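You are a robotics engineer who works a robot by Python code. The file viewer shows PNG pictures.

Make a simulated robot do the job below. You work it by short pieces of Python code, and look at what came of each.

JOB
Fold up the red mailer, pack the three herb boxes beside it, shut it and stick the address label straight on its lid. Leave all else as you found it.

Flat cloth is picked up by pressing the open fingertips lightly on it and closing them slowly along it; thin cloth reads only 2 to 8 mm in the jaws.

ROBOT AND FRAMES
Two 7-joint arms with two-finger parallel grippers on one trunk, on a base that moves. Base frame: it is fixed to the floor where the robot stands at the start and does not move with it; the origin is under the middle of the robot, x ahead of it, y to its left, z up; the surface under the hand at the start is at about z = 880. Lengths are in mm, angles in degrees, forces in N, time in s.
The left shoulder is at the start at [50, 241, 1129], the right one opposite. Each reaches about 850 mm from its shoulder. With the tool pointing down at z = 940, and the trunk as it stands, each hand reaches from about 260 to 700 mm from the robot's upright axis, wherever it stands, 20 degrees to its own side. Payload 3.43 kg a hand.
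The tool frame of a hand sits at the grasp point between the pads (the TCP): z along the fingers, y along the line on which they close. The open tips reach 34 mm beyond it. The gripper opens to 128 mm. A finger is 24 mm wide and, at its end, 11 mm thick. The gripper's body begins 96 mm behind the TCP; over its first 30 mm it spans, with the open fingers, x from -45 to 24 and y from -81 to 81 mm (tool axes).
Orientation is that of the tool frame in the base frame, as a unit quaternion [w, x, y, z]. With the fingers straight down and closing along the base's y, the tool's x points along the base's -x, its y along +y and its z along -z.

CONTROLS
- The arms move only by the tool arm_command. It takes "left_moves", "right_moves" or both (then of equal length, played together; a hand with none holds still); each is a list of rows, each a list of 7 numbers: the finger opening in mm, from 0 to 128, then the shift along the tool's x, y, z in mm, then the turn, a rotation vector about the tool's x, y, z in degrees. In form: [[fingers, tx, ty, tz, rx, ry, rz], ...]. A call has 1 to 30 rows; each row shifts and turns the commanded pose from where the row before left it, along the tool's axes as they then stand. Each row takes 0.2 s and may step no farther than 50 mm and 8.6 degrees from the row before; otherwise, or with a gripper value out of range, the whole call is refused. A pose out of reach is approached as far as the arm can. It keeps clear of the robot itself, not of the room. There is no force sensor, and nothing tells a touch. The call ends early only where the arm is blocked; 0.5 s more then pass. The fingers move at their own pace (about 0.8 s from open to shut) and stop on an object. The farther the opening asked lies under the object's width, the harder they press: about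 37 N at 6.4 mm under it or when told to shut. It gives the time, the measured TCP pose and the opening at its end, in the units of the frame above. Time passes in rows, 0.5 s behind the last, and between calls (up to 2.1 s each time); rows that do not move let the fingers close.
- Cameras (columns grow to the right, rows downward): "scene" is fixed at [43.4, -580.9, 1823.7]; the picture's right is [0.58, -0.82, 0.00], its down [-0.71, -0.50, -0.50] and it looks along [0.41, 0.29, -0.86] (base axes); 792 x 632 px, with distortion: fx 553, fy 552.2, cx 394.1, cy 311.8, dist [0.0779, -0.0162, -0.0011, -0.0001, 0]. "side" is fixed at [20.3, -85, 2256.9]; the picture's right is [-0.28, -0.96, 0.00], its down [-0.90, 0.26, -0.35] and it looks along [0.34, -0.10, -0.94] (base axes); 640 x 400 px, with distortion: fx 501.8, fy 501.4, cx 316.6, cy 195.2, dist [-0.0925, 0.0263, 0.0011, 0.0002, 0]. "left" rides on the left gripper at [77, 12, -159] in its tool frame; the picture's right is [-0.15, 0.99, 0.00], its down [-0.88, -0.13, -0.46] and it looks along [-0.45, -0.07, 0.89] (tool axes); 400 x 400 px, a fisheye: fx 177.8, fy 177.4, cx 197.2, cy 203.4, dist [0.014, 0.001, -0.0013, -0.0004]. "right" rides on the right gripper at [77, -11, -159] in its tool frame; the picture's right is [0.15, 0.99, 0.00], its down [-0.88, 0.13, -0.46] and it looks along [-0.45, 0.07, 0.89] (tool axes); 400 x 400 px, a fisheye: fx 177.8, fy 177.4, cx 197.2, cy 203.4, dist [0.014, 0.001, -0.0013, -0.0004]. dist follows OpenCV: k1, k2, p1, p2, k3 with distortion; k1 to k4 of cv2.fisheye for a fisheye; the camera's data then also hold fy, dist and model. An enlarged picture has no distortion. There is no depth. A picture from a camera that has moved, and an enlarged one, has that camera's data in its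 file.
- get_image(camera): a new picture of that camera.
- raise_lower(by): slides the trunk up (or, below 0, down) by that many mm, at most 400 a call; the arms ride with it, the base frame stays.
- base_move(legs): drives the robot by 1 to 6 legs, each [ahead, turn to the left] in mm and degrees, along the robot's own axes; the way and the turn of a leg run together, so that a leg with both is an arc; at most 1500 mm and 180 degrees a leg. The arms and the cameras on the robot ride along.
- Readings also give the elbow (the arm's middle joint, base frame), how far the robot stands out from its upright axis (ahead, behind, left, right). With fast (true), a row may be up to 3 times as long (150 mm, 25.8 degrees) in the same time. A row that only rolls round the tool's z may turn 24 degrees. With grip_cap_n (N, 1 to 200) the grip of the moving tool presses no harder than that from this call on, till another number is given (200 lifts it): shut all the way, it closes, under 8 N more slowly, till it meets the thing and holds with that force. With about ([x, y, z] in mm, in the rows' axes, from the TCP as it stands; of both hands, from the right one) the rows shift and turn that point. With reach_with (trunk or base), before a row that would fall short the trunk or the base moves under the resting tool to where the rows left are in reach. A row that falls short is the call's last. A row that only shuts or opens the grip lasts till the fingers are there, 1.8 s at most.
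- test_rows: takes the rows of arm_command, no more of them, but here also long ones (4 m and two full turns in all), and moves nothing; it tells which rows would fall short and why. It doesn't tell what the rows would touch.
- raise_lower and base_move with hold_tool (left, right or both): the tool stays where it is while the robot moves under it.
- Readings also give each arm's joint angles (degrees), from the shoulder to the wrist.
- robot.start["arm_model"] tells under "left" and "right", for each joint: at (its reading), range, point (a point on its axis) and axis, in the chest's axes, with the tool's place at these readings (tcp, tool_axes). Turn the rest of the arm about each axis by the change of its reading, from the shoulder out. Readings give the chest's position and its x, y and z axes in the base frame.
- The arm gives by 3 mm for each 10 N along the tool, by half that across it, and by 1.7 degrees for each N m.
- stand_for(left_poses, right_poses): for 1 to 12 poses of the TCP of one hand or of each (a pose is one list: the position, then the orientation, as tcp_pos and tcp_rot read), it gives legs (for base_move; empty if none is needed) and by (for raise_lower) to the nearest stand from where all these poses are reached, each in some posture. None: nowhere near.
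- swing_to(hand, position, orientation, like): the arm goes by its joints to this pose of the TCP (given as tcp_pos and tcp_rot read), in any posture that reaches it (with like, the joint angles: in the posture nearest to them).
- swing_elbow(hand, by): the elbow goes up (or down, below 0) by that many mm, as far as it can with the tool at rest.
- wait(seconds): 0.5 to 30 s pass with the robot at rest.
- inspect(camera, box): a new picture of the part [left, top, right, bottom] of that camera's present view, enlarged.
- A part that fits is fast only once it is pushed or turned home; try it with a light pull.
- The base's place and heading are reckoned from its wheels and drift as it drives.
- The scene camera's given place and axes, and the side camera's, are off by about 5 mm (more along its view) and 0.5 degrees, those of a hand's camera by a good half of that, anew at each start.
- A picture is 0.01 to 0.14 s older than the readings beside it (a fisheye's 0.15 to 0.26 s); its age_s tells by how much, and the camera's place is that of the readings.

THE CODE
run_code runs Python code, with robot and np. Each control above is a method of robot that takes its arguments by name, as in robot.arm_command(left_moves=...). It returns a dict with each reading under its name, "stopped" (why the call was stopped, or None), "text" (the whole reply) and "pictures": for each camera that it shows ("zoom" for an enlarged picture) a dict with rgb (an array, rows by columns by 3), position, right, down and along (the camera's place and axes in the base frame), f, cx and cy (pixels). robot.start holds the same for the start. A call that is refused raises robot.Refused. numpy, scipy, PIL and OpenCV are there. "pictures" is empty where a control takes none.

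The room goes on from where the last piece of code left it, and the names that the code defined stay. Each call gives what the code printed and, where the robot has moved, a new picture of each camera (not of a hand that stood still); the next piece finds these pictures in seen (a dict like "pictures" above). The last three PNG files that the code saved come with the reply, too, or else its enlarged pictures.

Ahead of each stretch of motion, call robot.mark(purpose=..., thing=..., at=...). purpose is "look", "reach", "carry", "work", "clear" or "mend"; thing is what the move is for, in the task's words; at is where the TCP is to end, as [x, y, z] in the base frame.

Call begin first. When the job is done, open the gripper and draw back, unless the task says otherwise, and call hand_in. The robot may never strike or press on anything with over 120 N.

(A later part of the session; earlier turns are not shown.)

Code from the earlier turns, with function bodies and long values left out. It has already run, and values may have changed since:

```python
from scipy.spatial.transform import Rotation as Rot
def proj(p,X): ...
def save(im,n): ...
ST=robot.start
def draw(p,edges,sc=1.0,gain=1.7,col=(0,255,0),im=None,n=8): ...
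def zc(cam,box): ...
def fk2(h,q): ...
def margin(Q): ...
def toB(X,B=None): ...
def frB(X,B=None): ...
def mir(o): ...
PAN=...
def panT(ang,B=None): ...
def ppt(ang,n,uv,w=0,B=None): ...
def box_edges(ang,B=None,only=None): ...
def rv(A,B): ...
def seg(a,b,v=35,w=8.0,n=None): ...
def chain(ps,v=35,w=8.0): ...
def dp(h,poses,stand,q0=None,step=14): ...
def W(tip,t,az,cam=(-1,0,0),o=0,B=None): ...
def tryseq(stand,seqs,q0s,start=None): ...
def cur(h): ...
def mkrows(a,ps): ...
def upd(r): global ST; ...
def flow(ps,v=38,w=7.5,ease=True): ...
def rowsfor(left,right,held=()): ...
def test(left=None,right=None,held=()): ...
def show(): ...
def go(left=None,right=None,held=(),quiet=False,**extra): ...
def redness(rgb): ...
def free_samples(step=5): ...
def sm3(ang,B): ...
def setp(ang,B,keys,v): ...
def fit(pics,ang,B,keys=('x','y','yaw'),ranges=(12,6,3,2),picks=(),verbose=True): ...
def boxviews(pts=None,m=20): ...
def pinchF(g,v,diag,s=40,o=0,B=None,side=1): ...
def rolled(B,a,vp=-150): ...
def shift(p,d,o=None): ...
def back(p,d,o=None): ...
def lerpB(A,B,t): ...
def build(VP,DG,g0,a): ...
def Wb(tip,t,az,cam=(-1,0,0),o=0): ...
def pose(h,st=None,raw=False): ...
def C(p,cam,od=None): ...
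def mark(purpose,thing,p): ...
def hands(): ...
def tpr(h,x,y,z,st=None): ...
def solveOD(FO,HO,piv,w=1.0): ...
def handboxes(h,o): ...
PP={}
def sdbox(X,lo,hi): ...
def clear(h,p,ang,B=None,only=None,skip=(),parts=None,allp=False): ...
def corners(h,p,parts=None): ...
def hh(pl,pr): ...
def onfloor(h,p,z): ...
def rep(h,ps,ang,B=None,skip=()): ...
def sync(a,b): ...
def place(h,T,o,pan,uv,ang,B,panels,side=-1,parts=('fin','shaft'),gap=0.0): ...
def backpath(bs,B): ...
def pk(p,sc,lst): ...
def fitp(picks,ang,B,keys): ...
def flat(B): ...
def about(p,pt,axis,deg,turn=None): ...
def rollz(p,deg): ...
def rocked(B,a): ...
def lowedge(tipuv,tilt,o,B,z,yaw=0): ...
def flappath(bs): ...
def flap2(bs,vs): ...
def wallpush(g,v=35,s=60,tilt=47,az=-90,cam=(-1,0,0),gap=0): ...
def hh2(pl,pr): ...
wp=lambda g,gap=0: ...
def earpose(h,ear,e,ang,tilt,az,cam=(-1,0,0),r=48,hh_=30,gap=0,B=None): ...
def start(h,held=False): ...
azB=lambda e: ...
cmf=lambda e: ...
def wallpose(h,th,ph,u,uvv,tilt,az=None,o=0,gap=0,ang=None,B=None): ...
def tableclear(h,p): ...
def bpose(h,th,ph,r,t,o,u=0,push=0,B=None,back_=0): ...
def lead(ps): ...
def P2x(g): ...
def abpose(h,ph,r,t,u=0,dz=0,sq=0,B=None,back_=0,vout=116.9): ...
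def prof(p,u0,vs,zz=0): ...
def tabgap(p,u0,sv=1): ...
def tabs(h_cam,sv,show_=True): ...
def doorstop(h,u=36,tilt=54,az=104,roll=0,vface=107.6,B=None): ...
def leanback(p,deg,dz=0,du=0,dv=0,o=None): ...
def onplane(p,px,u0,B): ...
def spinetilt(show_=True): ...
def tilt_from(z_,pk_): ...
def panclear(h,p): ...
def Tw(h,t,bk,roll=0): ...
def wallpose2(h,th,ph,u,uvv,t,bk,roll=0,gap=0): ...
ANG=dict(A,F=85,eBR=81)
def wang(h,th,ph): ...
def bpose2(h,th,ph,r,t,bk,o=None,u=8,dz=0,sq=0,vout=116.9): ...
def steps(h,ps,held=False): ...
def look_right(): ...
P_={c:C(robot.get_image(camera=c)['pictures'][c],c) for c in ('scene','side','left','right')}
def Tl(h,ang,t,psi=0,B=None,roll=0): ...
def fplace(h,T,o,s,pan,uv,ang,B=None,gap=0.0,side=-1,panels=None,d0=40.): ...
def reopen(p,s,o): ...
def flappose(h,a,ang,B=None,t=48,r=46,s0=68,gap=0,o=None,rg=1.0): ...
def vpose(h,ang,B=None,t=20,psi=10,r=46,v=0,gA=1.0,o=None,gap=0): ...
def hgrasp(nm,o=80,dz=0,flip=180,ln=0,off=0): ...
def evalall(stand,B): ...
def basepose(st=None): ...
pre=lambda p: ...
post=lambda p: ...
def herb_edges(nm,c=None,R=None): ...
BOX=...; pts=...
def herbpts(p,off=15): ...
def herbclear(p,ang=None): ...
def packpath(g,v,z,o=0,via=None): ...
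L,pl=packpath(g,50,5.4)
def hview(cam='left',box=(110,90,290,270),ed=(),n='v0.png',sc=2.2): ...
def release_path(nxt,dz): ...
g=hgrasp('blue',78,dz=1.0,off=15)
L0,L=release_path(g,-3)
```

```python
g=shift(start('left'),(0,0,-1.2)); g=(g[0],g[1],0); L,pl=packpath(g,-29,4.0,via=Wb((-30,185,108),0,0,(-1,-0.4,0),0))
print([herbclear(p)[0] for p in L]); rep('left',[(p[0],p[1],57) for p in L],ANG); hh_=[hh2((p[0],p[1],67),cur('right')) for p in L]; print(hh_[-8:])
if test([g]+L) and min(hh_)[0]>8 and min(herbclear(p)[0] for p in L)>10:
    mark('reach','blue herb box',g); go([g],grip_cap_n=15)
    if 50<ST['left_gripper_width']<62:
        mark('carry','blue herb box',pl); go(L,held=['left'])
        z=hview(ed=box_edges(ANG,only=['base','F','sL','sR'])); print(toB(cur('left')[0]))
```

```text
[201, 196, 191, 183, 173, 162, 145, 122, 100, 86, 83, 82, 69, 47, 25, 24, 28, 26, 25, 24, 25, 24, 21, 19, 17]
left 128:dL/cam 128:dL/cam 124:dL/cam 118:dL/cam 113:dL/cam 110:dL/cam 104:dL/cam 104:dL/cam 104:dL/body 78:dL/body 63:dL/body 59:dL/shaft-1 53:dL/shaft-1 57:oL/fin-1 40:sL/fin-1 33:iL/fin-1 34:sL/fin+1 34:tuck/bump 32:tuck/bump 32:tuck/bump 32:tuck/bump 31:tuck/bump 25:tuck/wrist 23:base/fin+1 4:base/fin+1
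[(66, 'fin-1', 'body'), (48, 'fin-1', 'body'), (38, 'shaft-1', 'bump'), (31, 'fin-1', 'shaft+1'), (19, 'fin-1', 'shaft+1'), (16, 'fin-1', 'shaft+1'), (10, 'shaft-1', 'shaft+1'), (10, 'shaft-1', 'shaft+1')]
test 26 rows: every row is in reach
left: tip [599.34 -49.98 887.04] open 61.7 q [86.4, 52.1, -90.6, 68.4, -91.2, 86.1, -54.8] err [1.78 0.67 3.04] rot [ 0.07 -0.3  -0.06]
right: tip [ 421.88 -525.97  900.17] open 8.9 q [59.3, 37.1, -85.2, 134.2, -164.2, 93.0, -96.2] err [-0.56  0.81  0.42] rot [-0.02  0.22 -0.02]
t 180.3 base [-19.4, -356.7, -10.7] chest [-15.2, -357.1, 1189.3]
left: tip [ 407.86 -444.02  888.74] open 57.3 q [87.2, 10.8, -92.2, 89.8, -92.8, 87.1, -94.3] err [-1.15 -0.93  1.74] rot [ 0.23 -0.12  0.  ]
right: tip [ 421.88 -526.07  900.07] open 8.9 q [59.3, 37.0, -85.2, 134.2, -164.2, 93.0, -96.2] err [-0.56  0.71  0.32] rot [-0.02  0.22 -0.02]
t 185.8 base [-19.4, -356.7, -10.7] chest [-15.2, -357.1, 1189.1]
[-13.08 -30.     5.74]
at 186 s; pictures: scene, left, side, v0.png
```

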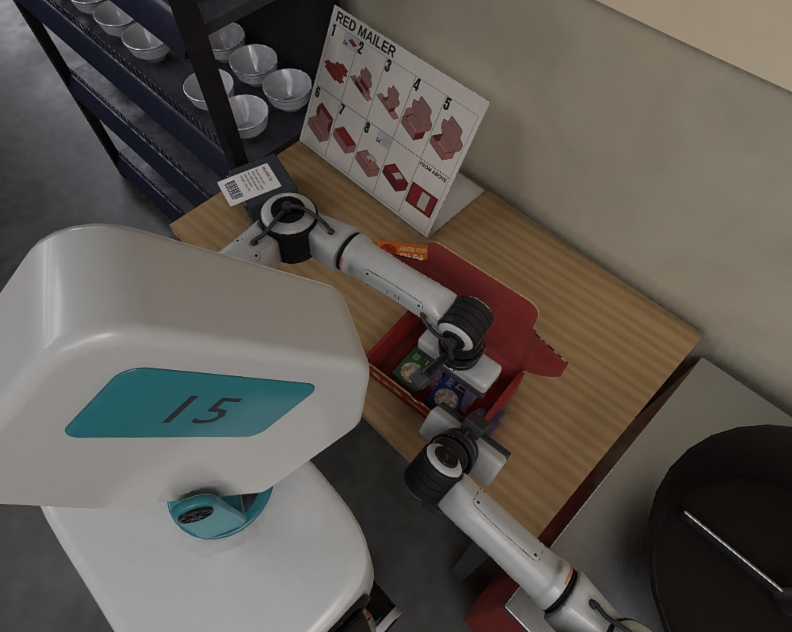

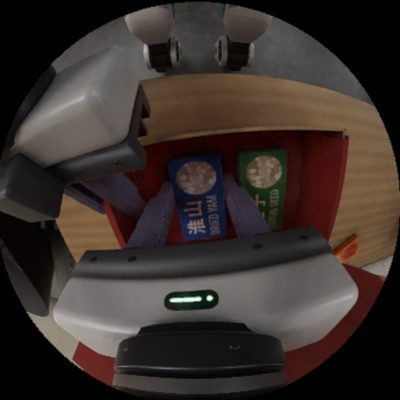

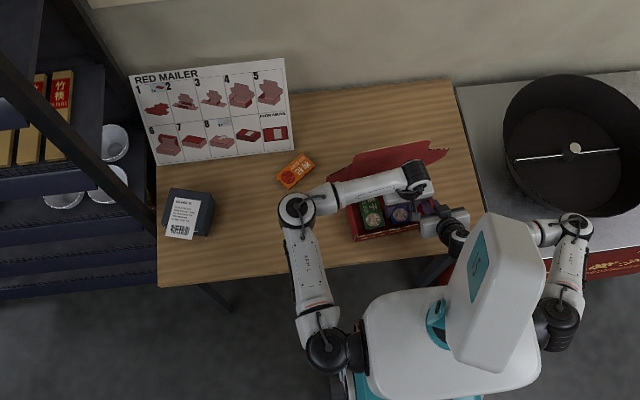

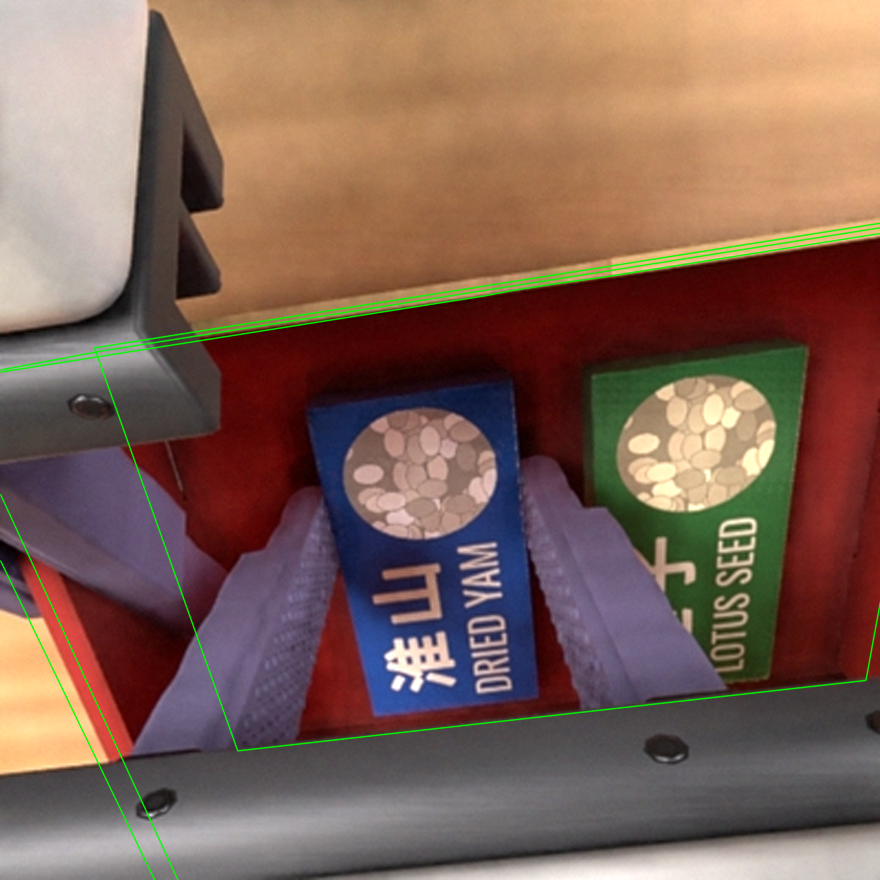

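```python
g=hgrasp('orange',78,dz=0.0,off=15)
a=start('left',True); o=(a[0],a[1],66); b=toB(a[0])
L=flow([o,Wb((b[0]-1,b[1]+1,b[2]+35),0,0,o=66),Wb((-18,b[1]+25,100),0,0,o=68),Wb((-30,185,108),0,0,(-1,-0.6,0),74),Wb((70,262,95),0,0,(-0.1,-1,0),78),shift(g,(-8,4,45)),g],v=44,w=7.6)
rep('left',L,ANG); print([hh2(p,cur('right'))[0] for p in L[:8]])
if test([o]+L,held=['left']):
    mark('clear','blue herb box',o); go([o],held=['left'],quiet=True)
    mark('reach','orange herb box',g); go(L,held=['left'])
    z=hview(box=(120,100,280,260),ed=herb_edges('orange')+hands())
```

```text
left 25:tuck/wrist 26:tuck/wrist 31:tuck/bump 33:tuck/bump 33:tuck/bump 31:iL/fin+1 36:tuck/bump 33:iL/fin-1 39:sL/fin-1 47:dL/shaft-1 38:dL/shaft-1 36:dL/shaft-1 34:dL/shaft-1 48:dL/shaft-1 66:dL/fin-1 62:tuck/cam 58:tuck/cam 52:tuck/cam 55:dL/body 41:dL/body 43:dL/body 51:dL/body 56:dL/body 58:dL/body 59:dL/body
[11, 18, 29, 44, 49, 73, 111, 152]
test 26 rows: every row is in reach
left: tip [ 623.92 -207.55  883.64] open 78.4 q [88.2, 30.5, -92.8, 57.8, -89.1, 86.0, -24.0] err [ 1.8  -0.81  0.14] rot [-0.29  0.18 -0.19]
right: tip [ 421.82 -525.98  900.12] open 8.9 q [60.3, 37.0, -84.8, 134.7, -163.0, 93.7, -96.2] err [-0.61  0.8   0.37] rot [-0.17  0.12 -0.07]
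t 192.0 base [-19.4, -356.7, -10.7] chest [-16.9, -356.0, 1183.5]
at 192 s; pictures: scene, left, side, v0.png
```

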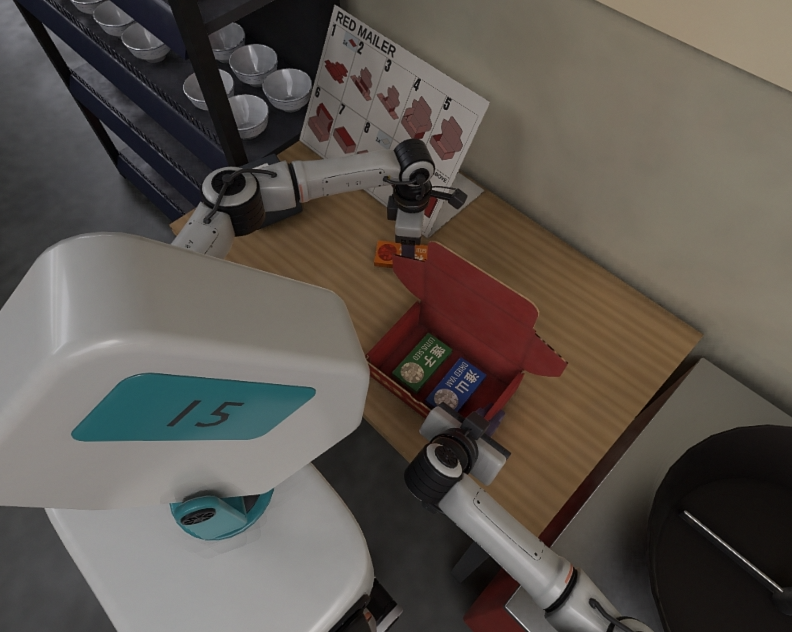

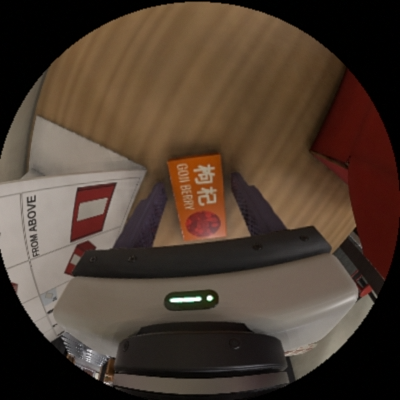

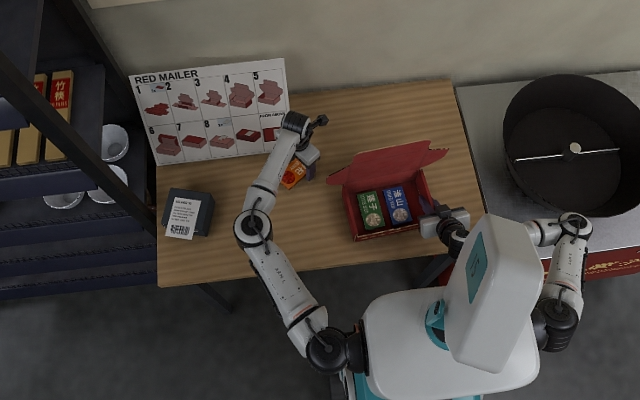

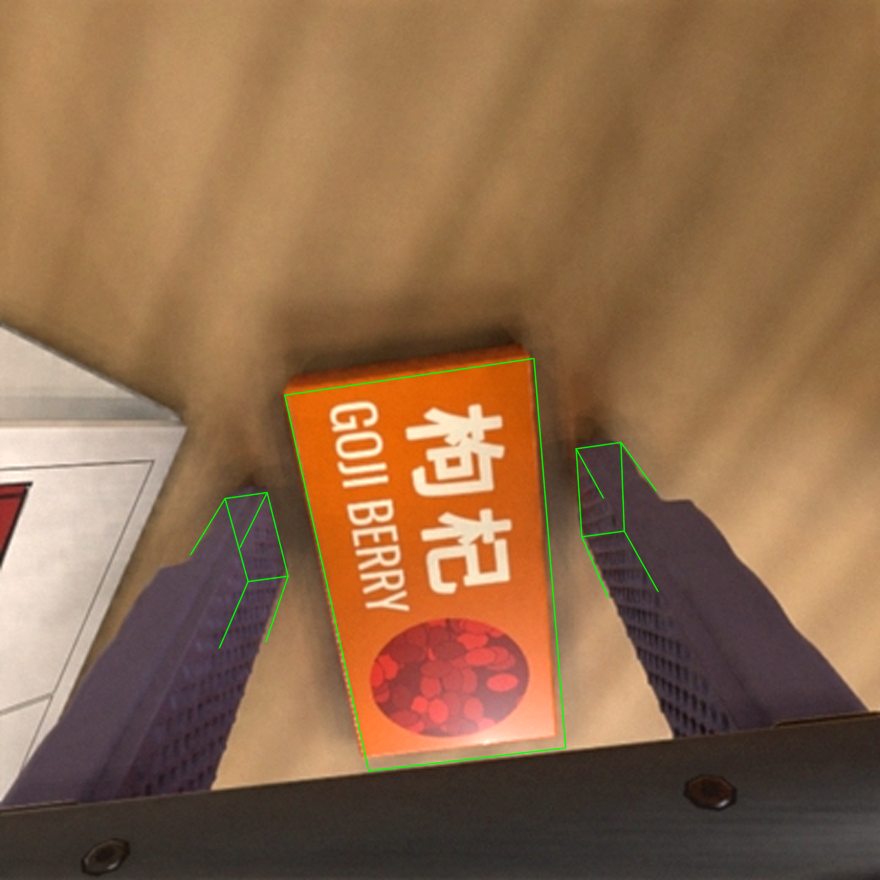

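```python
g=start('left'); g=(g[0],g[1],0); pl=Wb((-12,10.5,16.5),0,0,o=0)
L=flow([g,shift(g,(-2,2,30)),Wb((70,268,95),0,0,(-0.1,-1,0),0),Wb((-32,190,108),0,0,(-1,-0.45,0),0),Wb((-18,22,100),0,0,o=0),Wb((-13,10.5,52),0,0,o=0),pl],v=42,w=7.5)
hc=[herbclear(p)[0] for p in L]; print(hc); rep('left',[(p[0],p[1],57) for p in L],ANG)
if test([g]+L) and min(hc)>12:
    mark('reach','orange herb box',g); go([g,g],grip_cap_n=15)
    if 50<ST['left_gripper_width']<62:
        mark('carry','orange herb box',pl); go(L,held=['left'])
        z=hview(); print(toB(cur('left')[0]))
        u=proj(P_['scene'],frB([[-30,10,15]]))[0]; save(draw(zc('scene',[float(u[0]-35),float(u[1]-28),float(u[0]+35),float(u[1]+28)]),[],1.3,2.6),'v1.png')
```

```text
[120, 114, 101, 84, 68, 64, 68, 64, 55, 56, 66, 74, 67, 57, 41, 22, 28, 27, 26, 26, 23, 20, 18]
left 60:dL/body 59:dL/body 53:dL/body 43:dL/body 52:dL/body 56:tuck/cam 64:tuck/cam 68:tuck/cam 71:dL/shaft-1 57:dL/shaft-1 49:dL/shaft-1 51:dL/shaft-1 51:dL/shaft-1 55:dL/shaft-1 50:oL/fin-1 36:oL/fin-1 34:iL/fin-1 31:iL/fin+1 34:tuck/bump 33:tuck/bump 30:tuck/wrist 25:tuck/wrist 17:base/fin+1
test 24 rows: every row is in reach
left: tip [ 624.12 -207.35  883.54] open 57.5 q [88.2, 30.4, -92.7, 57.7, -89.1, 86.0, -24.0] err [ 1.28 -0.28 -0.02] rot [-0.18  0.11 -0.11]
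right: tip [ 421.92 -526.07  900.12] open 8.9 q [60.3, 37.0, -84.8, 134.7, -163.0, 93.7, -96.2] err [-0.52  0.71  0.37] rot [-0.02  0.12 -0.02]
t 193.9 base [-19.4, -356.7, -10.7] chest [-16.8, -356.0, 1183.4]
left: tip [ 411.87 -400.89  901.84] open 57.5 q [89.2, 18.4, -91.3, 96.9, -91.0, 88.6, -94.8] err [0.11 2.8  2.34] rot [0.   0.   0.12]
right: tip [ 421.88 -526.11  899.87] open 8.9 q [60.2, 37.0, -84.9, 134.6, -163.2, 93.6, -96.1] err [-0.56  0.68  0.12] rot [-0.12  0.23  0.03]
t 199.0 base [-19.4, -356.7, -10.7] chest [-15.8, -357.1, 1183.9]
[-12.08  13.3   18.84]
at 199 s; pictures: scene, left, side, v0.png, v1.png
```

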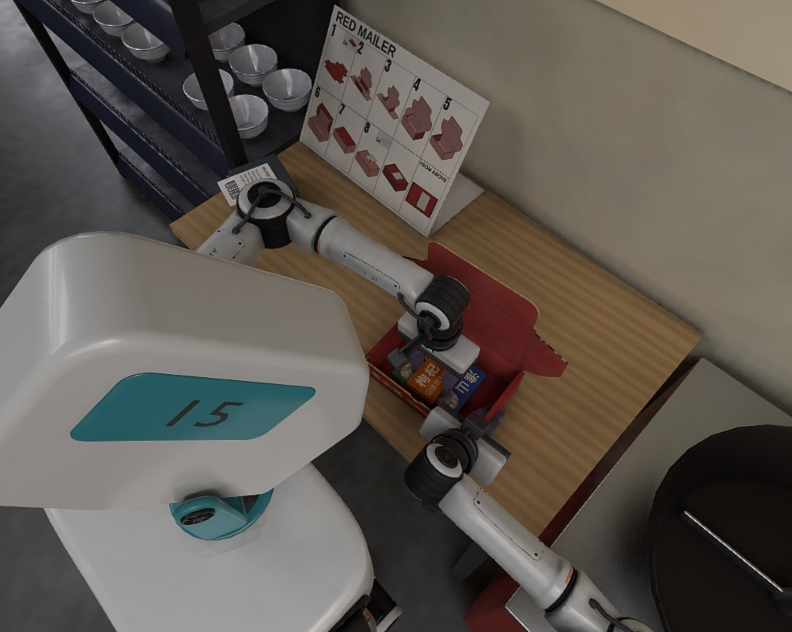

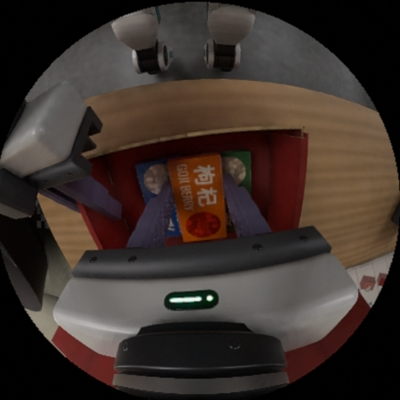

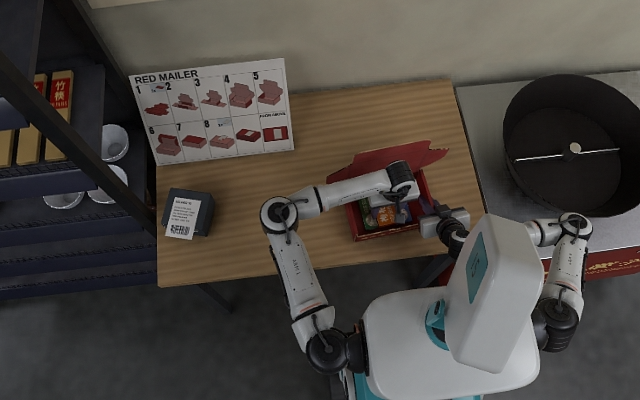

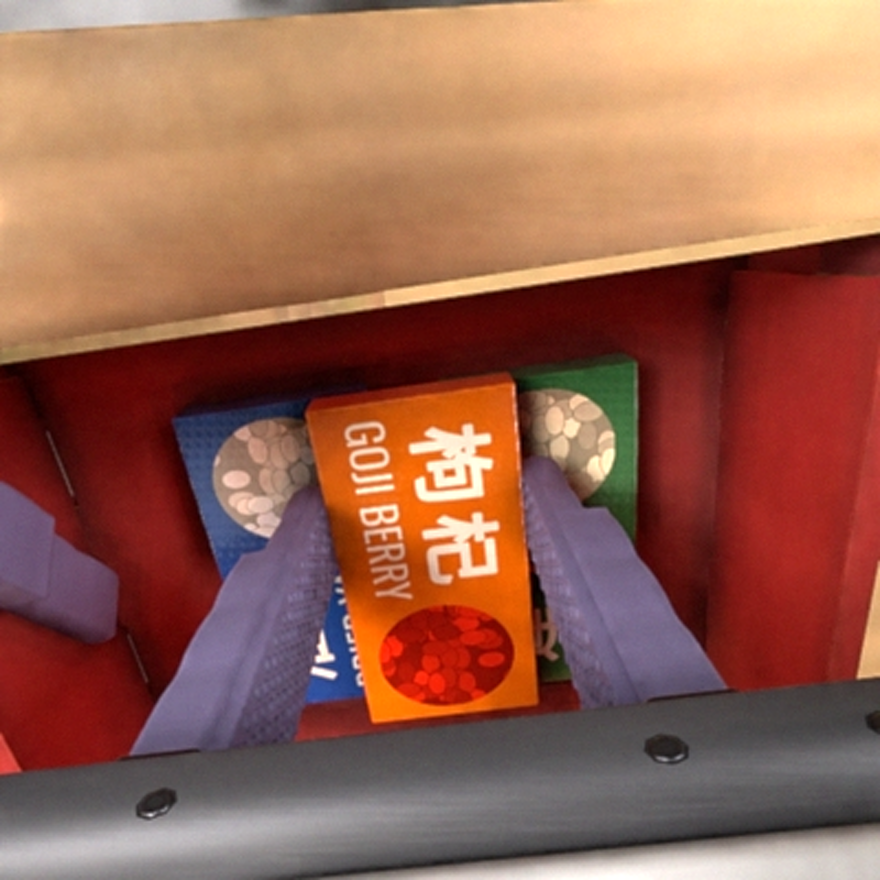

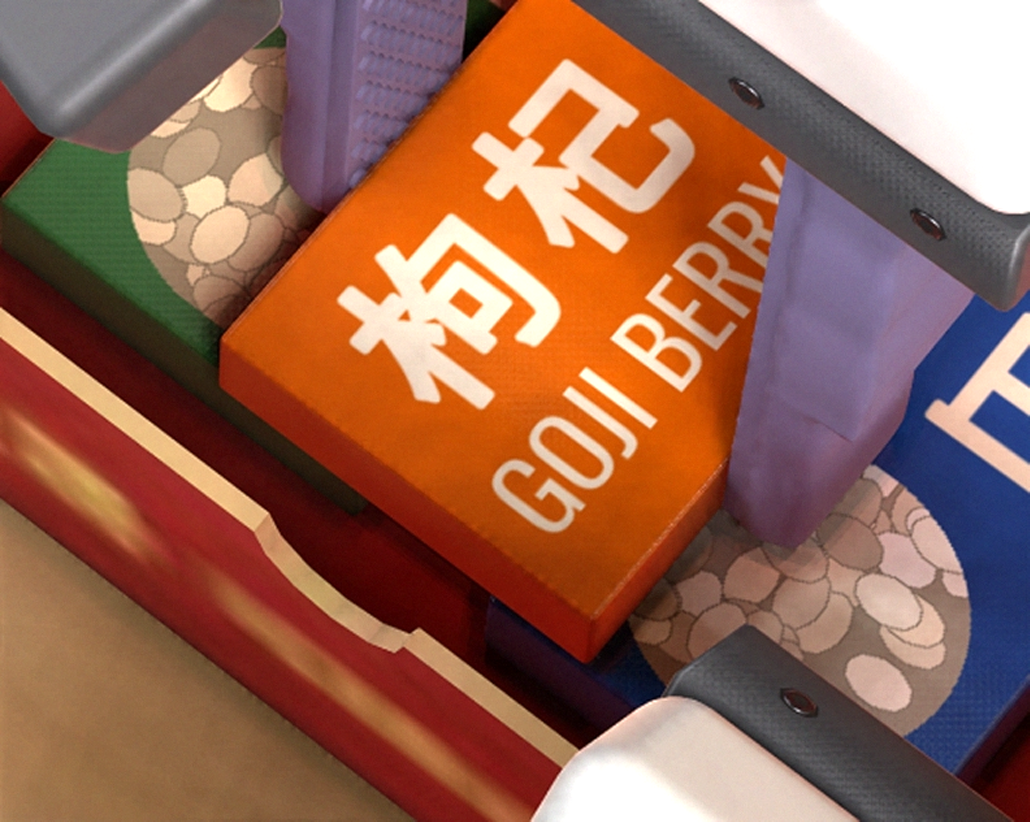

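```python
a=shift(start('left',True),(0,0,-1.5)); o=(a[0],a[1],67); b=toB(a[0])
f0=flappose('left',10.7,ANG,o=58,gap=7); print(toB(f0[0]))
fo=shift(f0,BOX['R']@[-4,42,10])
def slerp2(A,B,t): return A@Rot.from_rotvec(rv(A,B)*t,degrees=True).as_matrix()
hi=Wb((-20,28,102),0,0,o=66)
m1=(frB((-28,150,125)),slerp2(hi[1],f0[1],0.40),62); m2=(frB((25,218,146)),slerp2(hi[1],f0[1],0.72),58)
L=flow([o,Wb((b[0]-1,b[1]+1,b[2]+32),0,0,o=67),hi,m1,m2,fo,f0],v=40,w=7.6)
rep('left',L,ANG); print(min(hh2(p,cur('right')) for p in L[:8]))
if test([a,o]+L,held=['left']) and min(clear('left',p,ANG)[0] for p in L)>6:
    mark('clear','orange herb box',o); go([a,o],held=['left'],quiet=True)
    mark('reach','left dust flap',f0); go(L,held=['left'],grip_cap_n=200)
    V=boxviews(pts,25)
    for i,p in enumerate(V): save(draw(p,box_edges(ANG,only=['base','lid','tuck','dL','dR','F'])+hands(),1.4,2.0),'v%d.png'%i)
```

```text
[116.65 153.49 141.16]
left 25:tuck/wrist 31:tuck/wrist 35:tuck/bump 29:tuck/bump 22:tuck/bump 20:tuck/bump 22:tuck/body 41:tuck/body 39:dL/shaft-1 31:dL/shaft-1 31:dL/fin-1 25:dL/fin-1 31:dL/fin-1 47:dL/fin+1 33:dL/fin+1 23:dL/fin+1 10:dL/fin+1 7:dL/fin+1
(41, 'body', 'bump')
test 20 rows: every row is in reach
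left: tip [ 549.29 -272.56 1025.45] open 58.2 q [82.7, 57.4, -75.6, 83.8, -54.6, 70.9, -63.7] err [-0.78 -2.53  1.29] rot [-0.16 -0.16  0.29]
right: tip [ 421.92 -525.91  900.12] open 8.9 q [60.2, 37.0, -84.9, 134.6, -163.2, 93.5, -96.2] err [-0.51  0.87  0.37] rot [-0.13  0.12  0.03]
t 204.3 base [-19.4, -356.7, -10.7] chest [-15.6, -357.0, 1184.1]
at 204 s; pictures: scene, left, side, v0.png, v1.png
```

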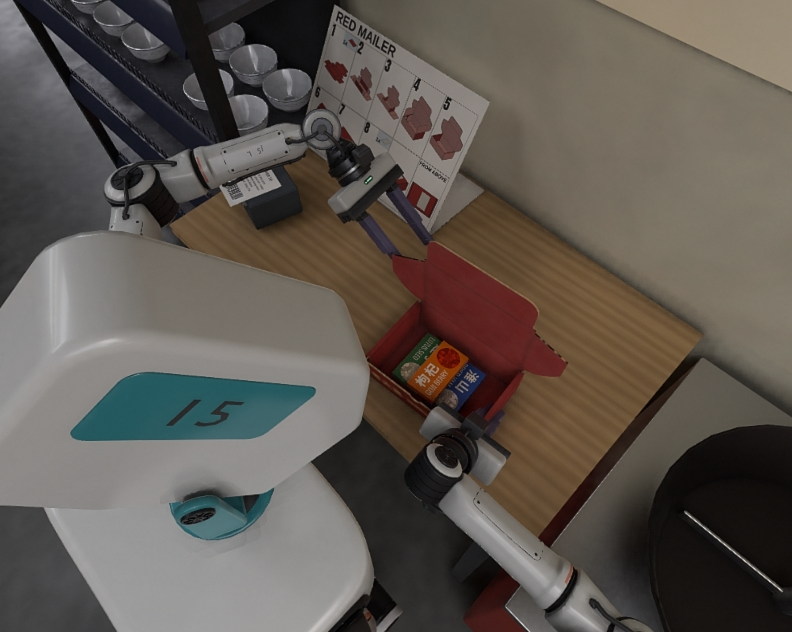

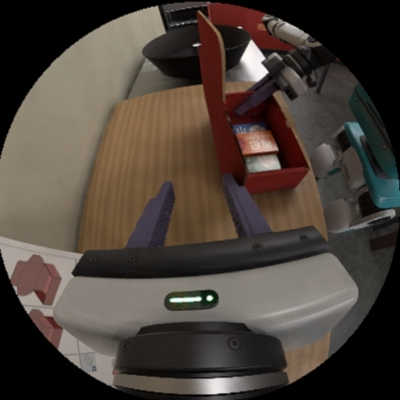

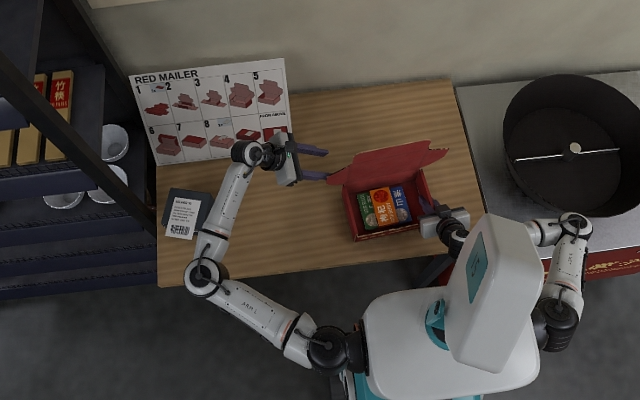

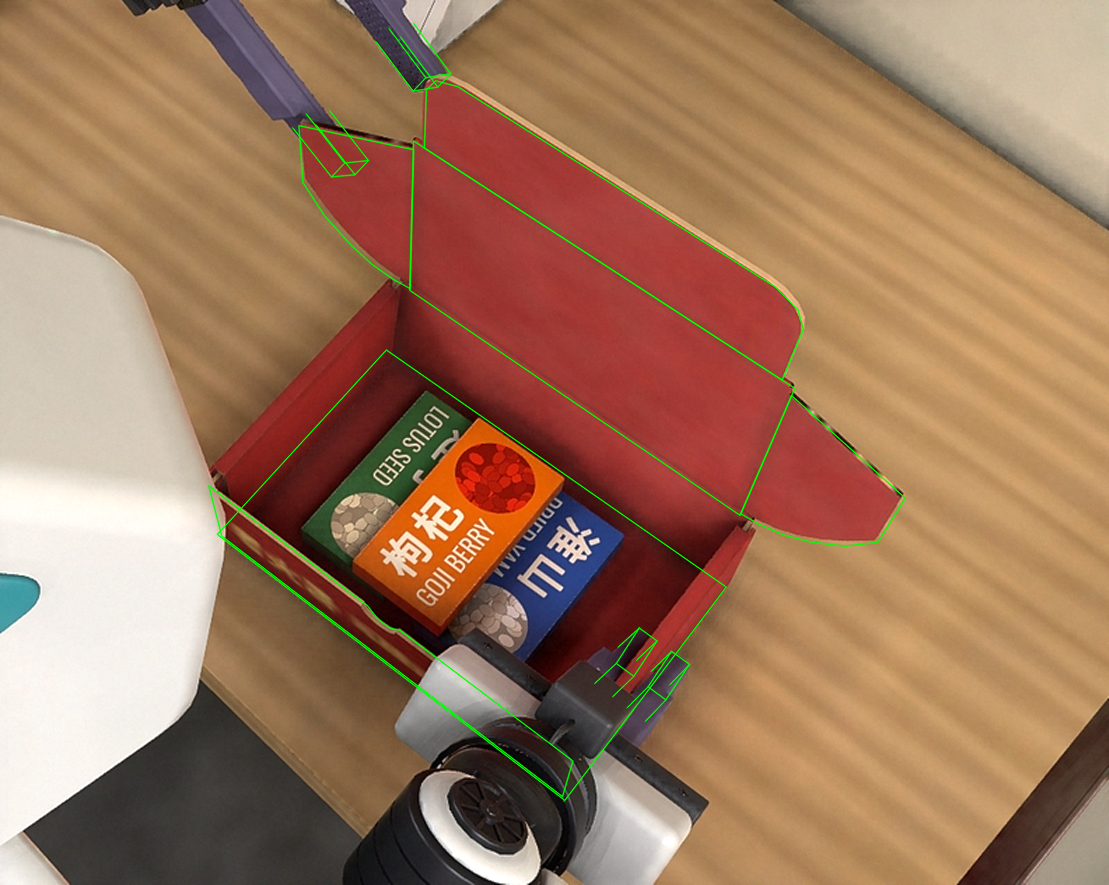

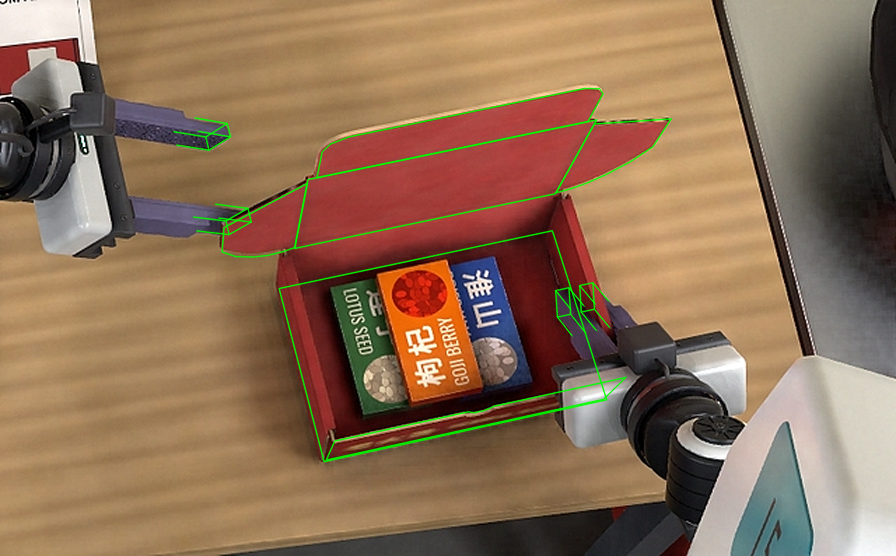

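```python
As=[14,25,37,50,63,76,89,102]
L=[flappose('left',a,ANG,r=np.interp(a,[10,60,100],[47,50,49]),o=np.interp(a,[10,75,102],[58,58,52])) for a in As]
print([np.round(toB(p[0])).tolist() for p in L]); rep('left',L,[dict(ANG,dL=a) for a in As],skip=('dL',))
if test(L):
    mark('work','left dust flap',L[-1]); go(L)
    A=dict(ANG,dL=102)
    V=boxviews(pts,25)
    for i,p in enumerate(V): save(draw(p,box_edges(A,only=['base','lid','tuck','dL','dR','F'])+hands(),1.4,2.0),'v%d.png'%i)
    hview(box=(120,40,320,260),ed=box_edges(A,only=['lid','dL']),n='v2.png')
```

```text
[[107.0, 153.0, 141.0], [99.0, 153.0, 140.0], [88.0, 150.0, 140.0], [79.0, 145.0, 139.0], [71.0, 137.0, 139.0], [65.0, 127.0, 138.0], [60.0, 115.0, 138.0], [58.0, 104.0, 138.0]]
left 38:lid/fin+1 39:lid/fin+1 39:lid/fin+1 40:lid/fin+1 32:lid/fin-1 21:lid/fin-1 10:lid/fin-1 6:lid/fin-1
test 8 rows: every row is in reach
left: tip [ 486.31 -314.64 1020.75] open 51.9 q [83.2, 61.4, -78.3, 102.1, -58.5, 60.9, -51.5] err [-1.51  0.33 -0.32] rot [-0.18 -0.15 -0.07]
right: tip [ 423.53 -528.    897.74] open 8.9 q [60.2, 37.0, -85.0, 134.6, -163.3, 93.7, -96.2] err [ 1.09 -1.22 -2.01] rot [ 0.19  0.06 -0.1 ]
t 206.3 base [-19.4, -356.7, -10.7] chest [-15.6, -356.4, 1184.7]
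at 206 s; pictures: scene, left, side, v0.png, v1.png, v2.png
```

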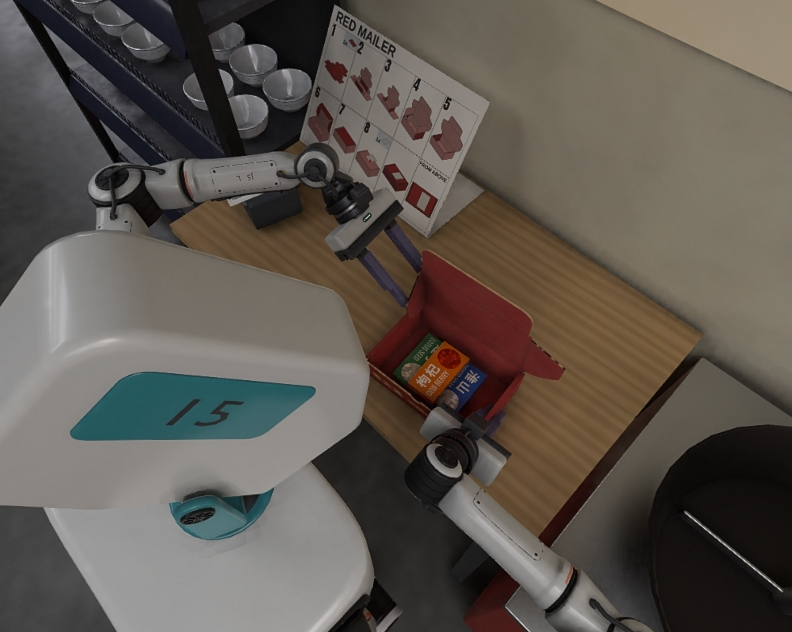

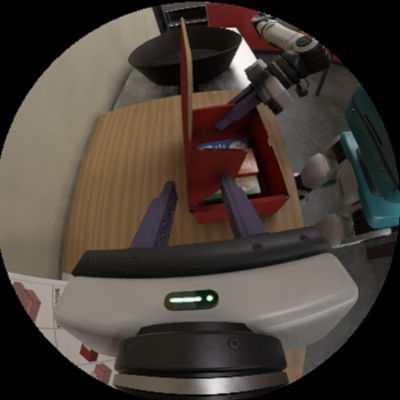

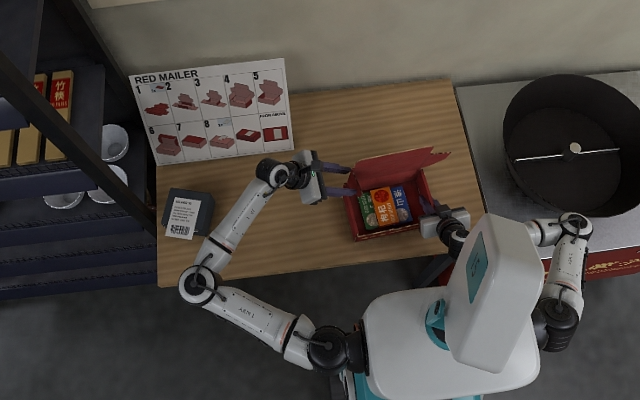

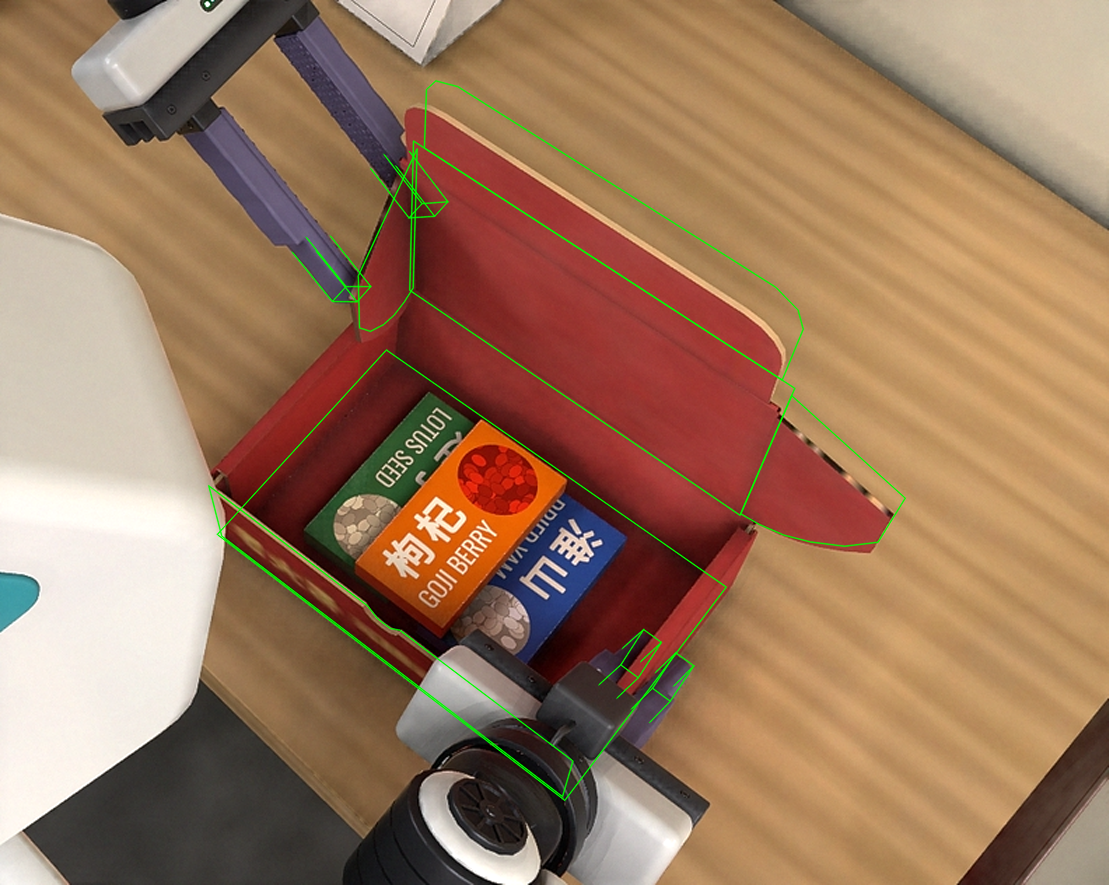

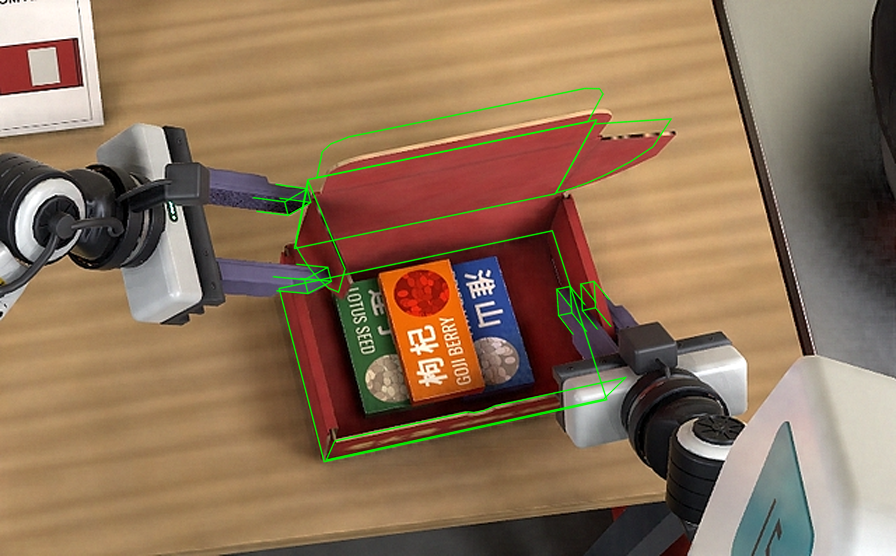

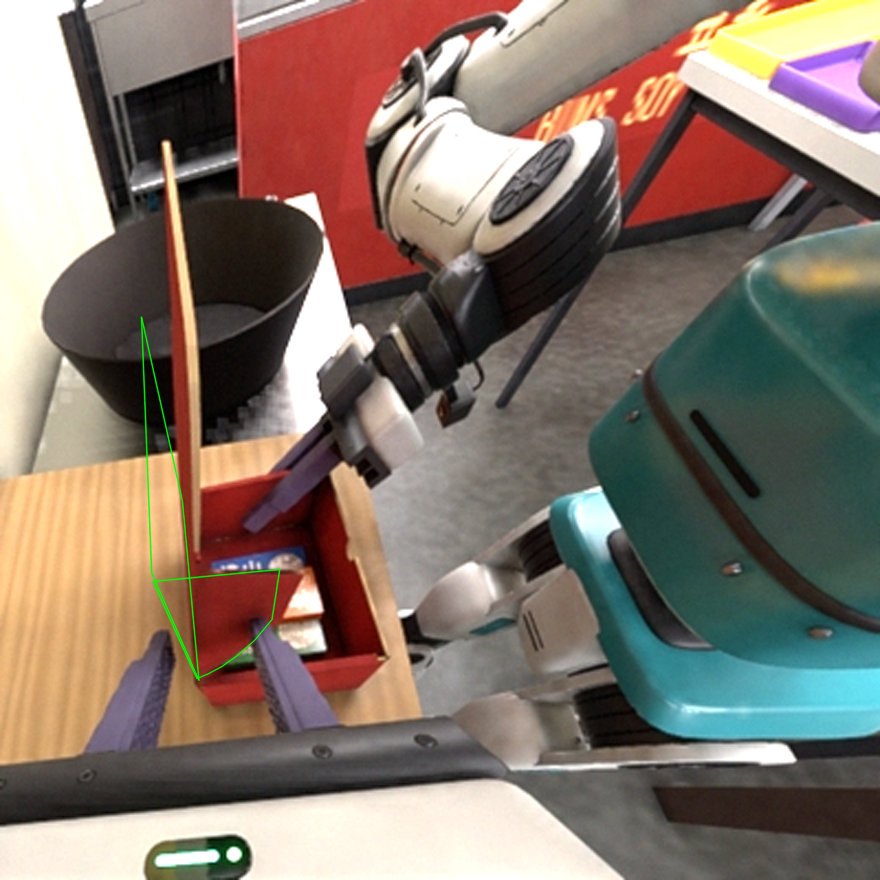

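```python
As=[114,126,138,149,159,168,175]
L=[flappose('left',a,ANG,r=47,rg=1.5) for a in As]
L=lead(L); pe=L[-1]; R_,t_=panT(ANG)['lid']; w=(pe[0]-t_)@R_[:,2]; pe=(pe[0]-R_[:,2]*(w+0.5),pe[1],0); L+=[pe,pe]
print([np.round(np.r_[toB(p[0]),p[2]]).tolist() for p in L])
if test(L,held=['left']):
    mark('work','left dust flap',L[-1]); go(L,held=['left'])
    A=dict(ANG,dL=178)
    V=boxviews(pts,25)
    for i,p in enumerate(V): save(draw(p,box_edges(A,only=['base','lid','tuck','dL','dR','F'])+hands(),1.4,2.0),'v%d.png'%i)
    hview(box=(150,130,250,250),n='v2.png')
```

```text
[[57.0, 95.0, 138.0, 43.0], [58.0, 86.0, 138.0, 39.0], [61.0, 77.0, 138.0, 32.0], [64.0, 70.0, 138.0, 26.0], [68.0, 65.0, 139.0, 19.0], [71.0, 61.0, 139.0, 12.0], [74.0, 59.0, 139.0, 8.0], [75.0, 59.0, 139.0, 0.0], [75.0, 59.0, 139.0, 0.0]]
test 9 rows: every row is in reach
left: tip [ 500.63 -358.56 1021.54] open 8.4 q [83.9, 53.3, -78.6, 97.6, -61.2, 59.8, -48.6] err [-1.62  2.53 -0.45] rot [-0.5  -0.14  0.67]
right: tip [ 423.7  -528.55  897.83] open 8.9 q [60.2, 37.0, -85.0, 134.5, -163.3, 93.8, -96.2] err [ 1.26 -1.77 -1.92] rot [ 0.44  0.1  -0.09]
t 208.5 base [-19.4, -356.7, -10.7] chest [-15.9, -356.2, 1184.7]
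at 209 s; pictures: scene, left, side, v0.png, v1.png, v2.png
```

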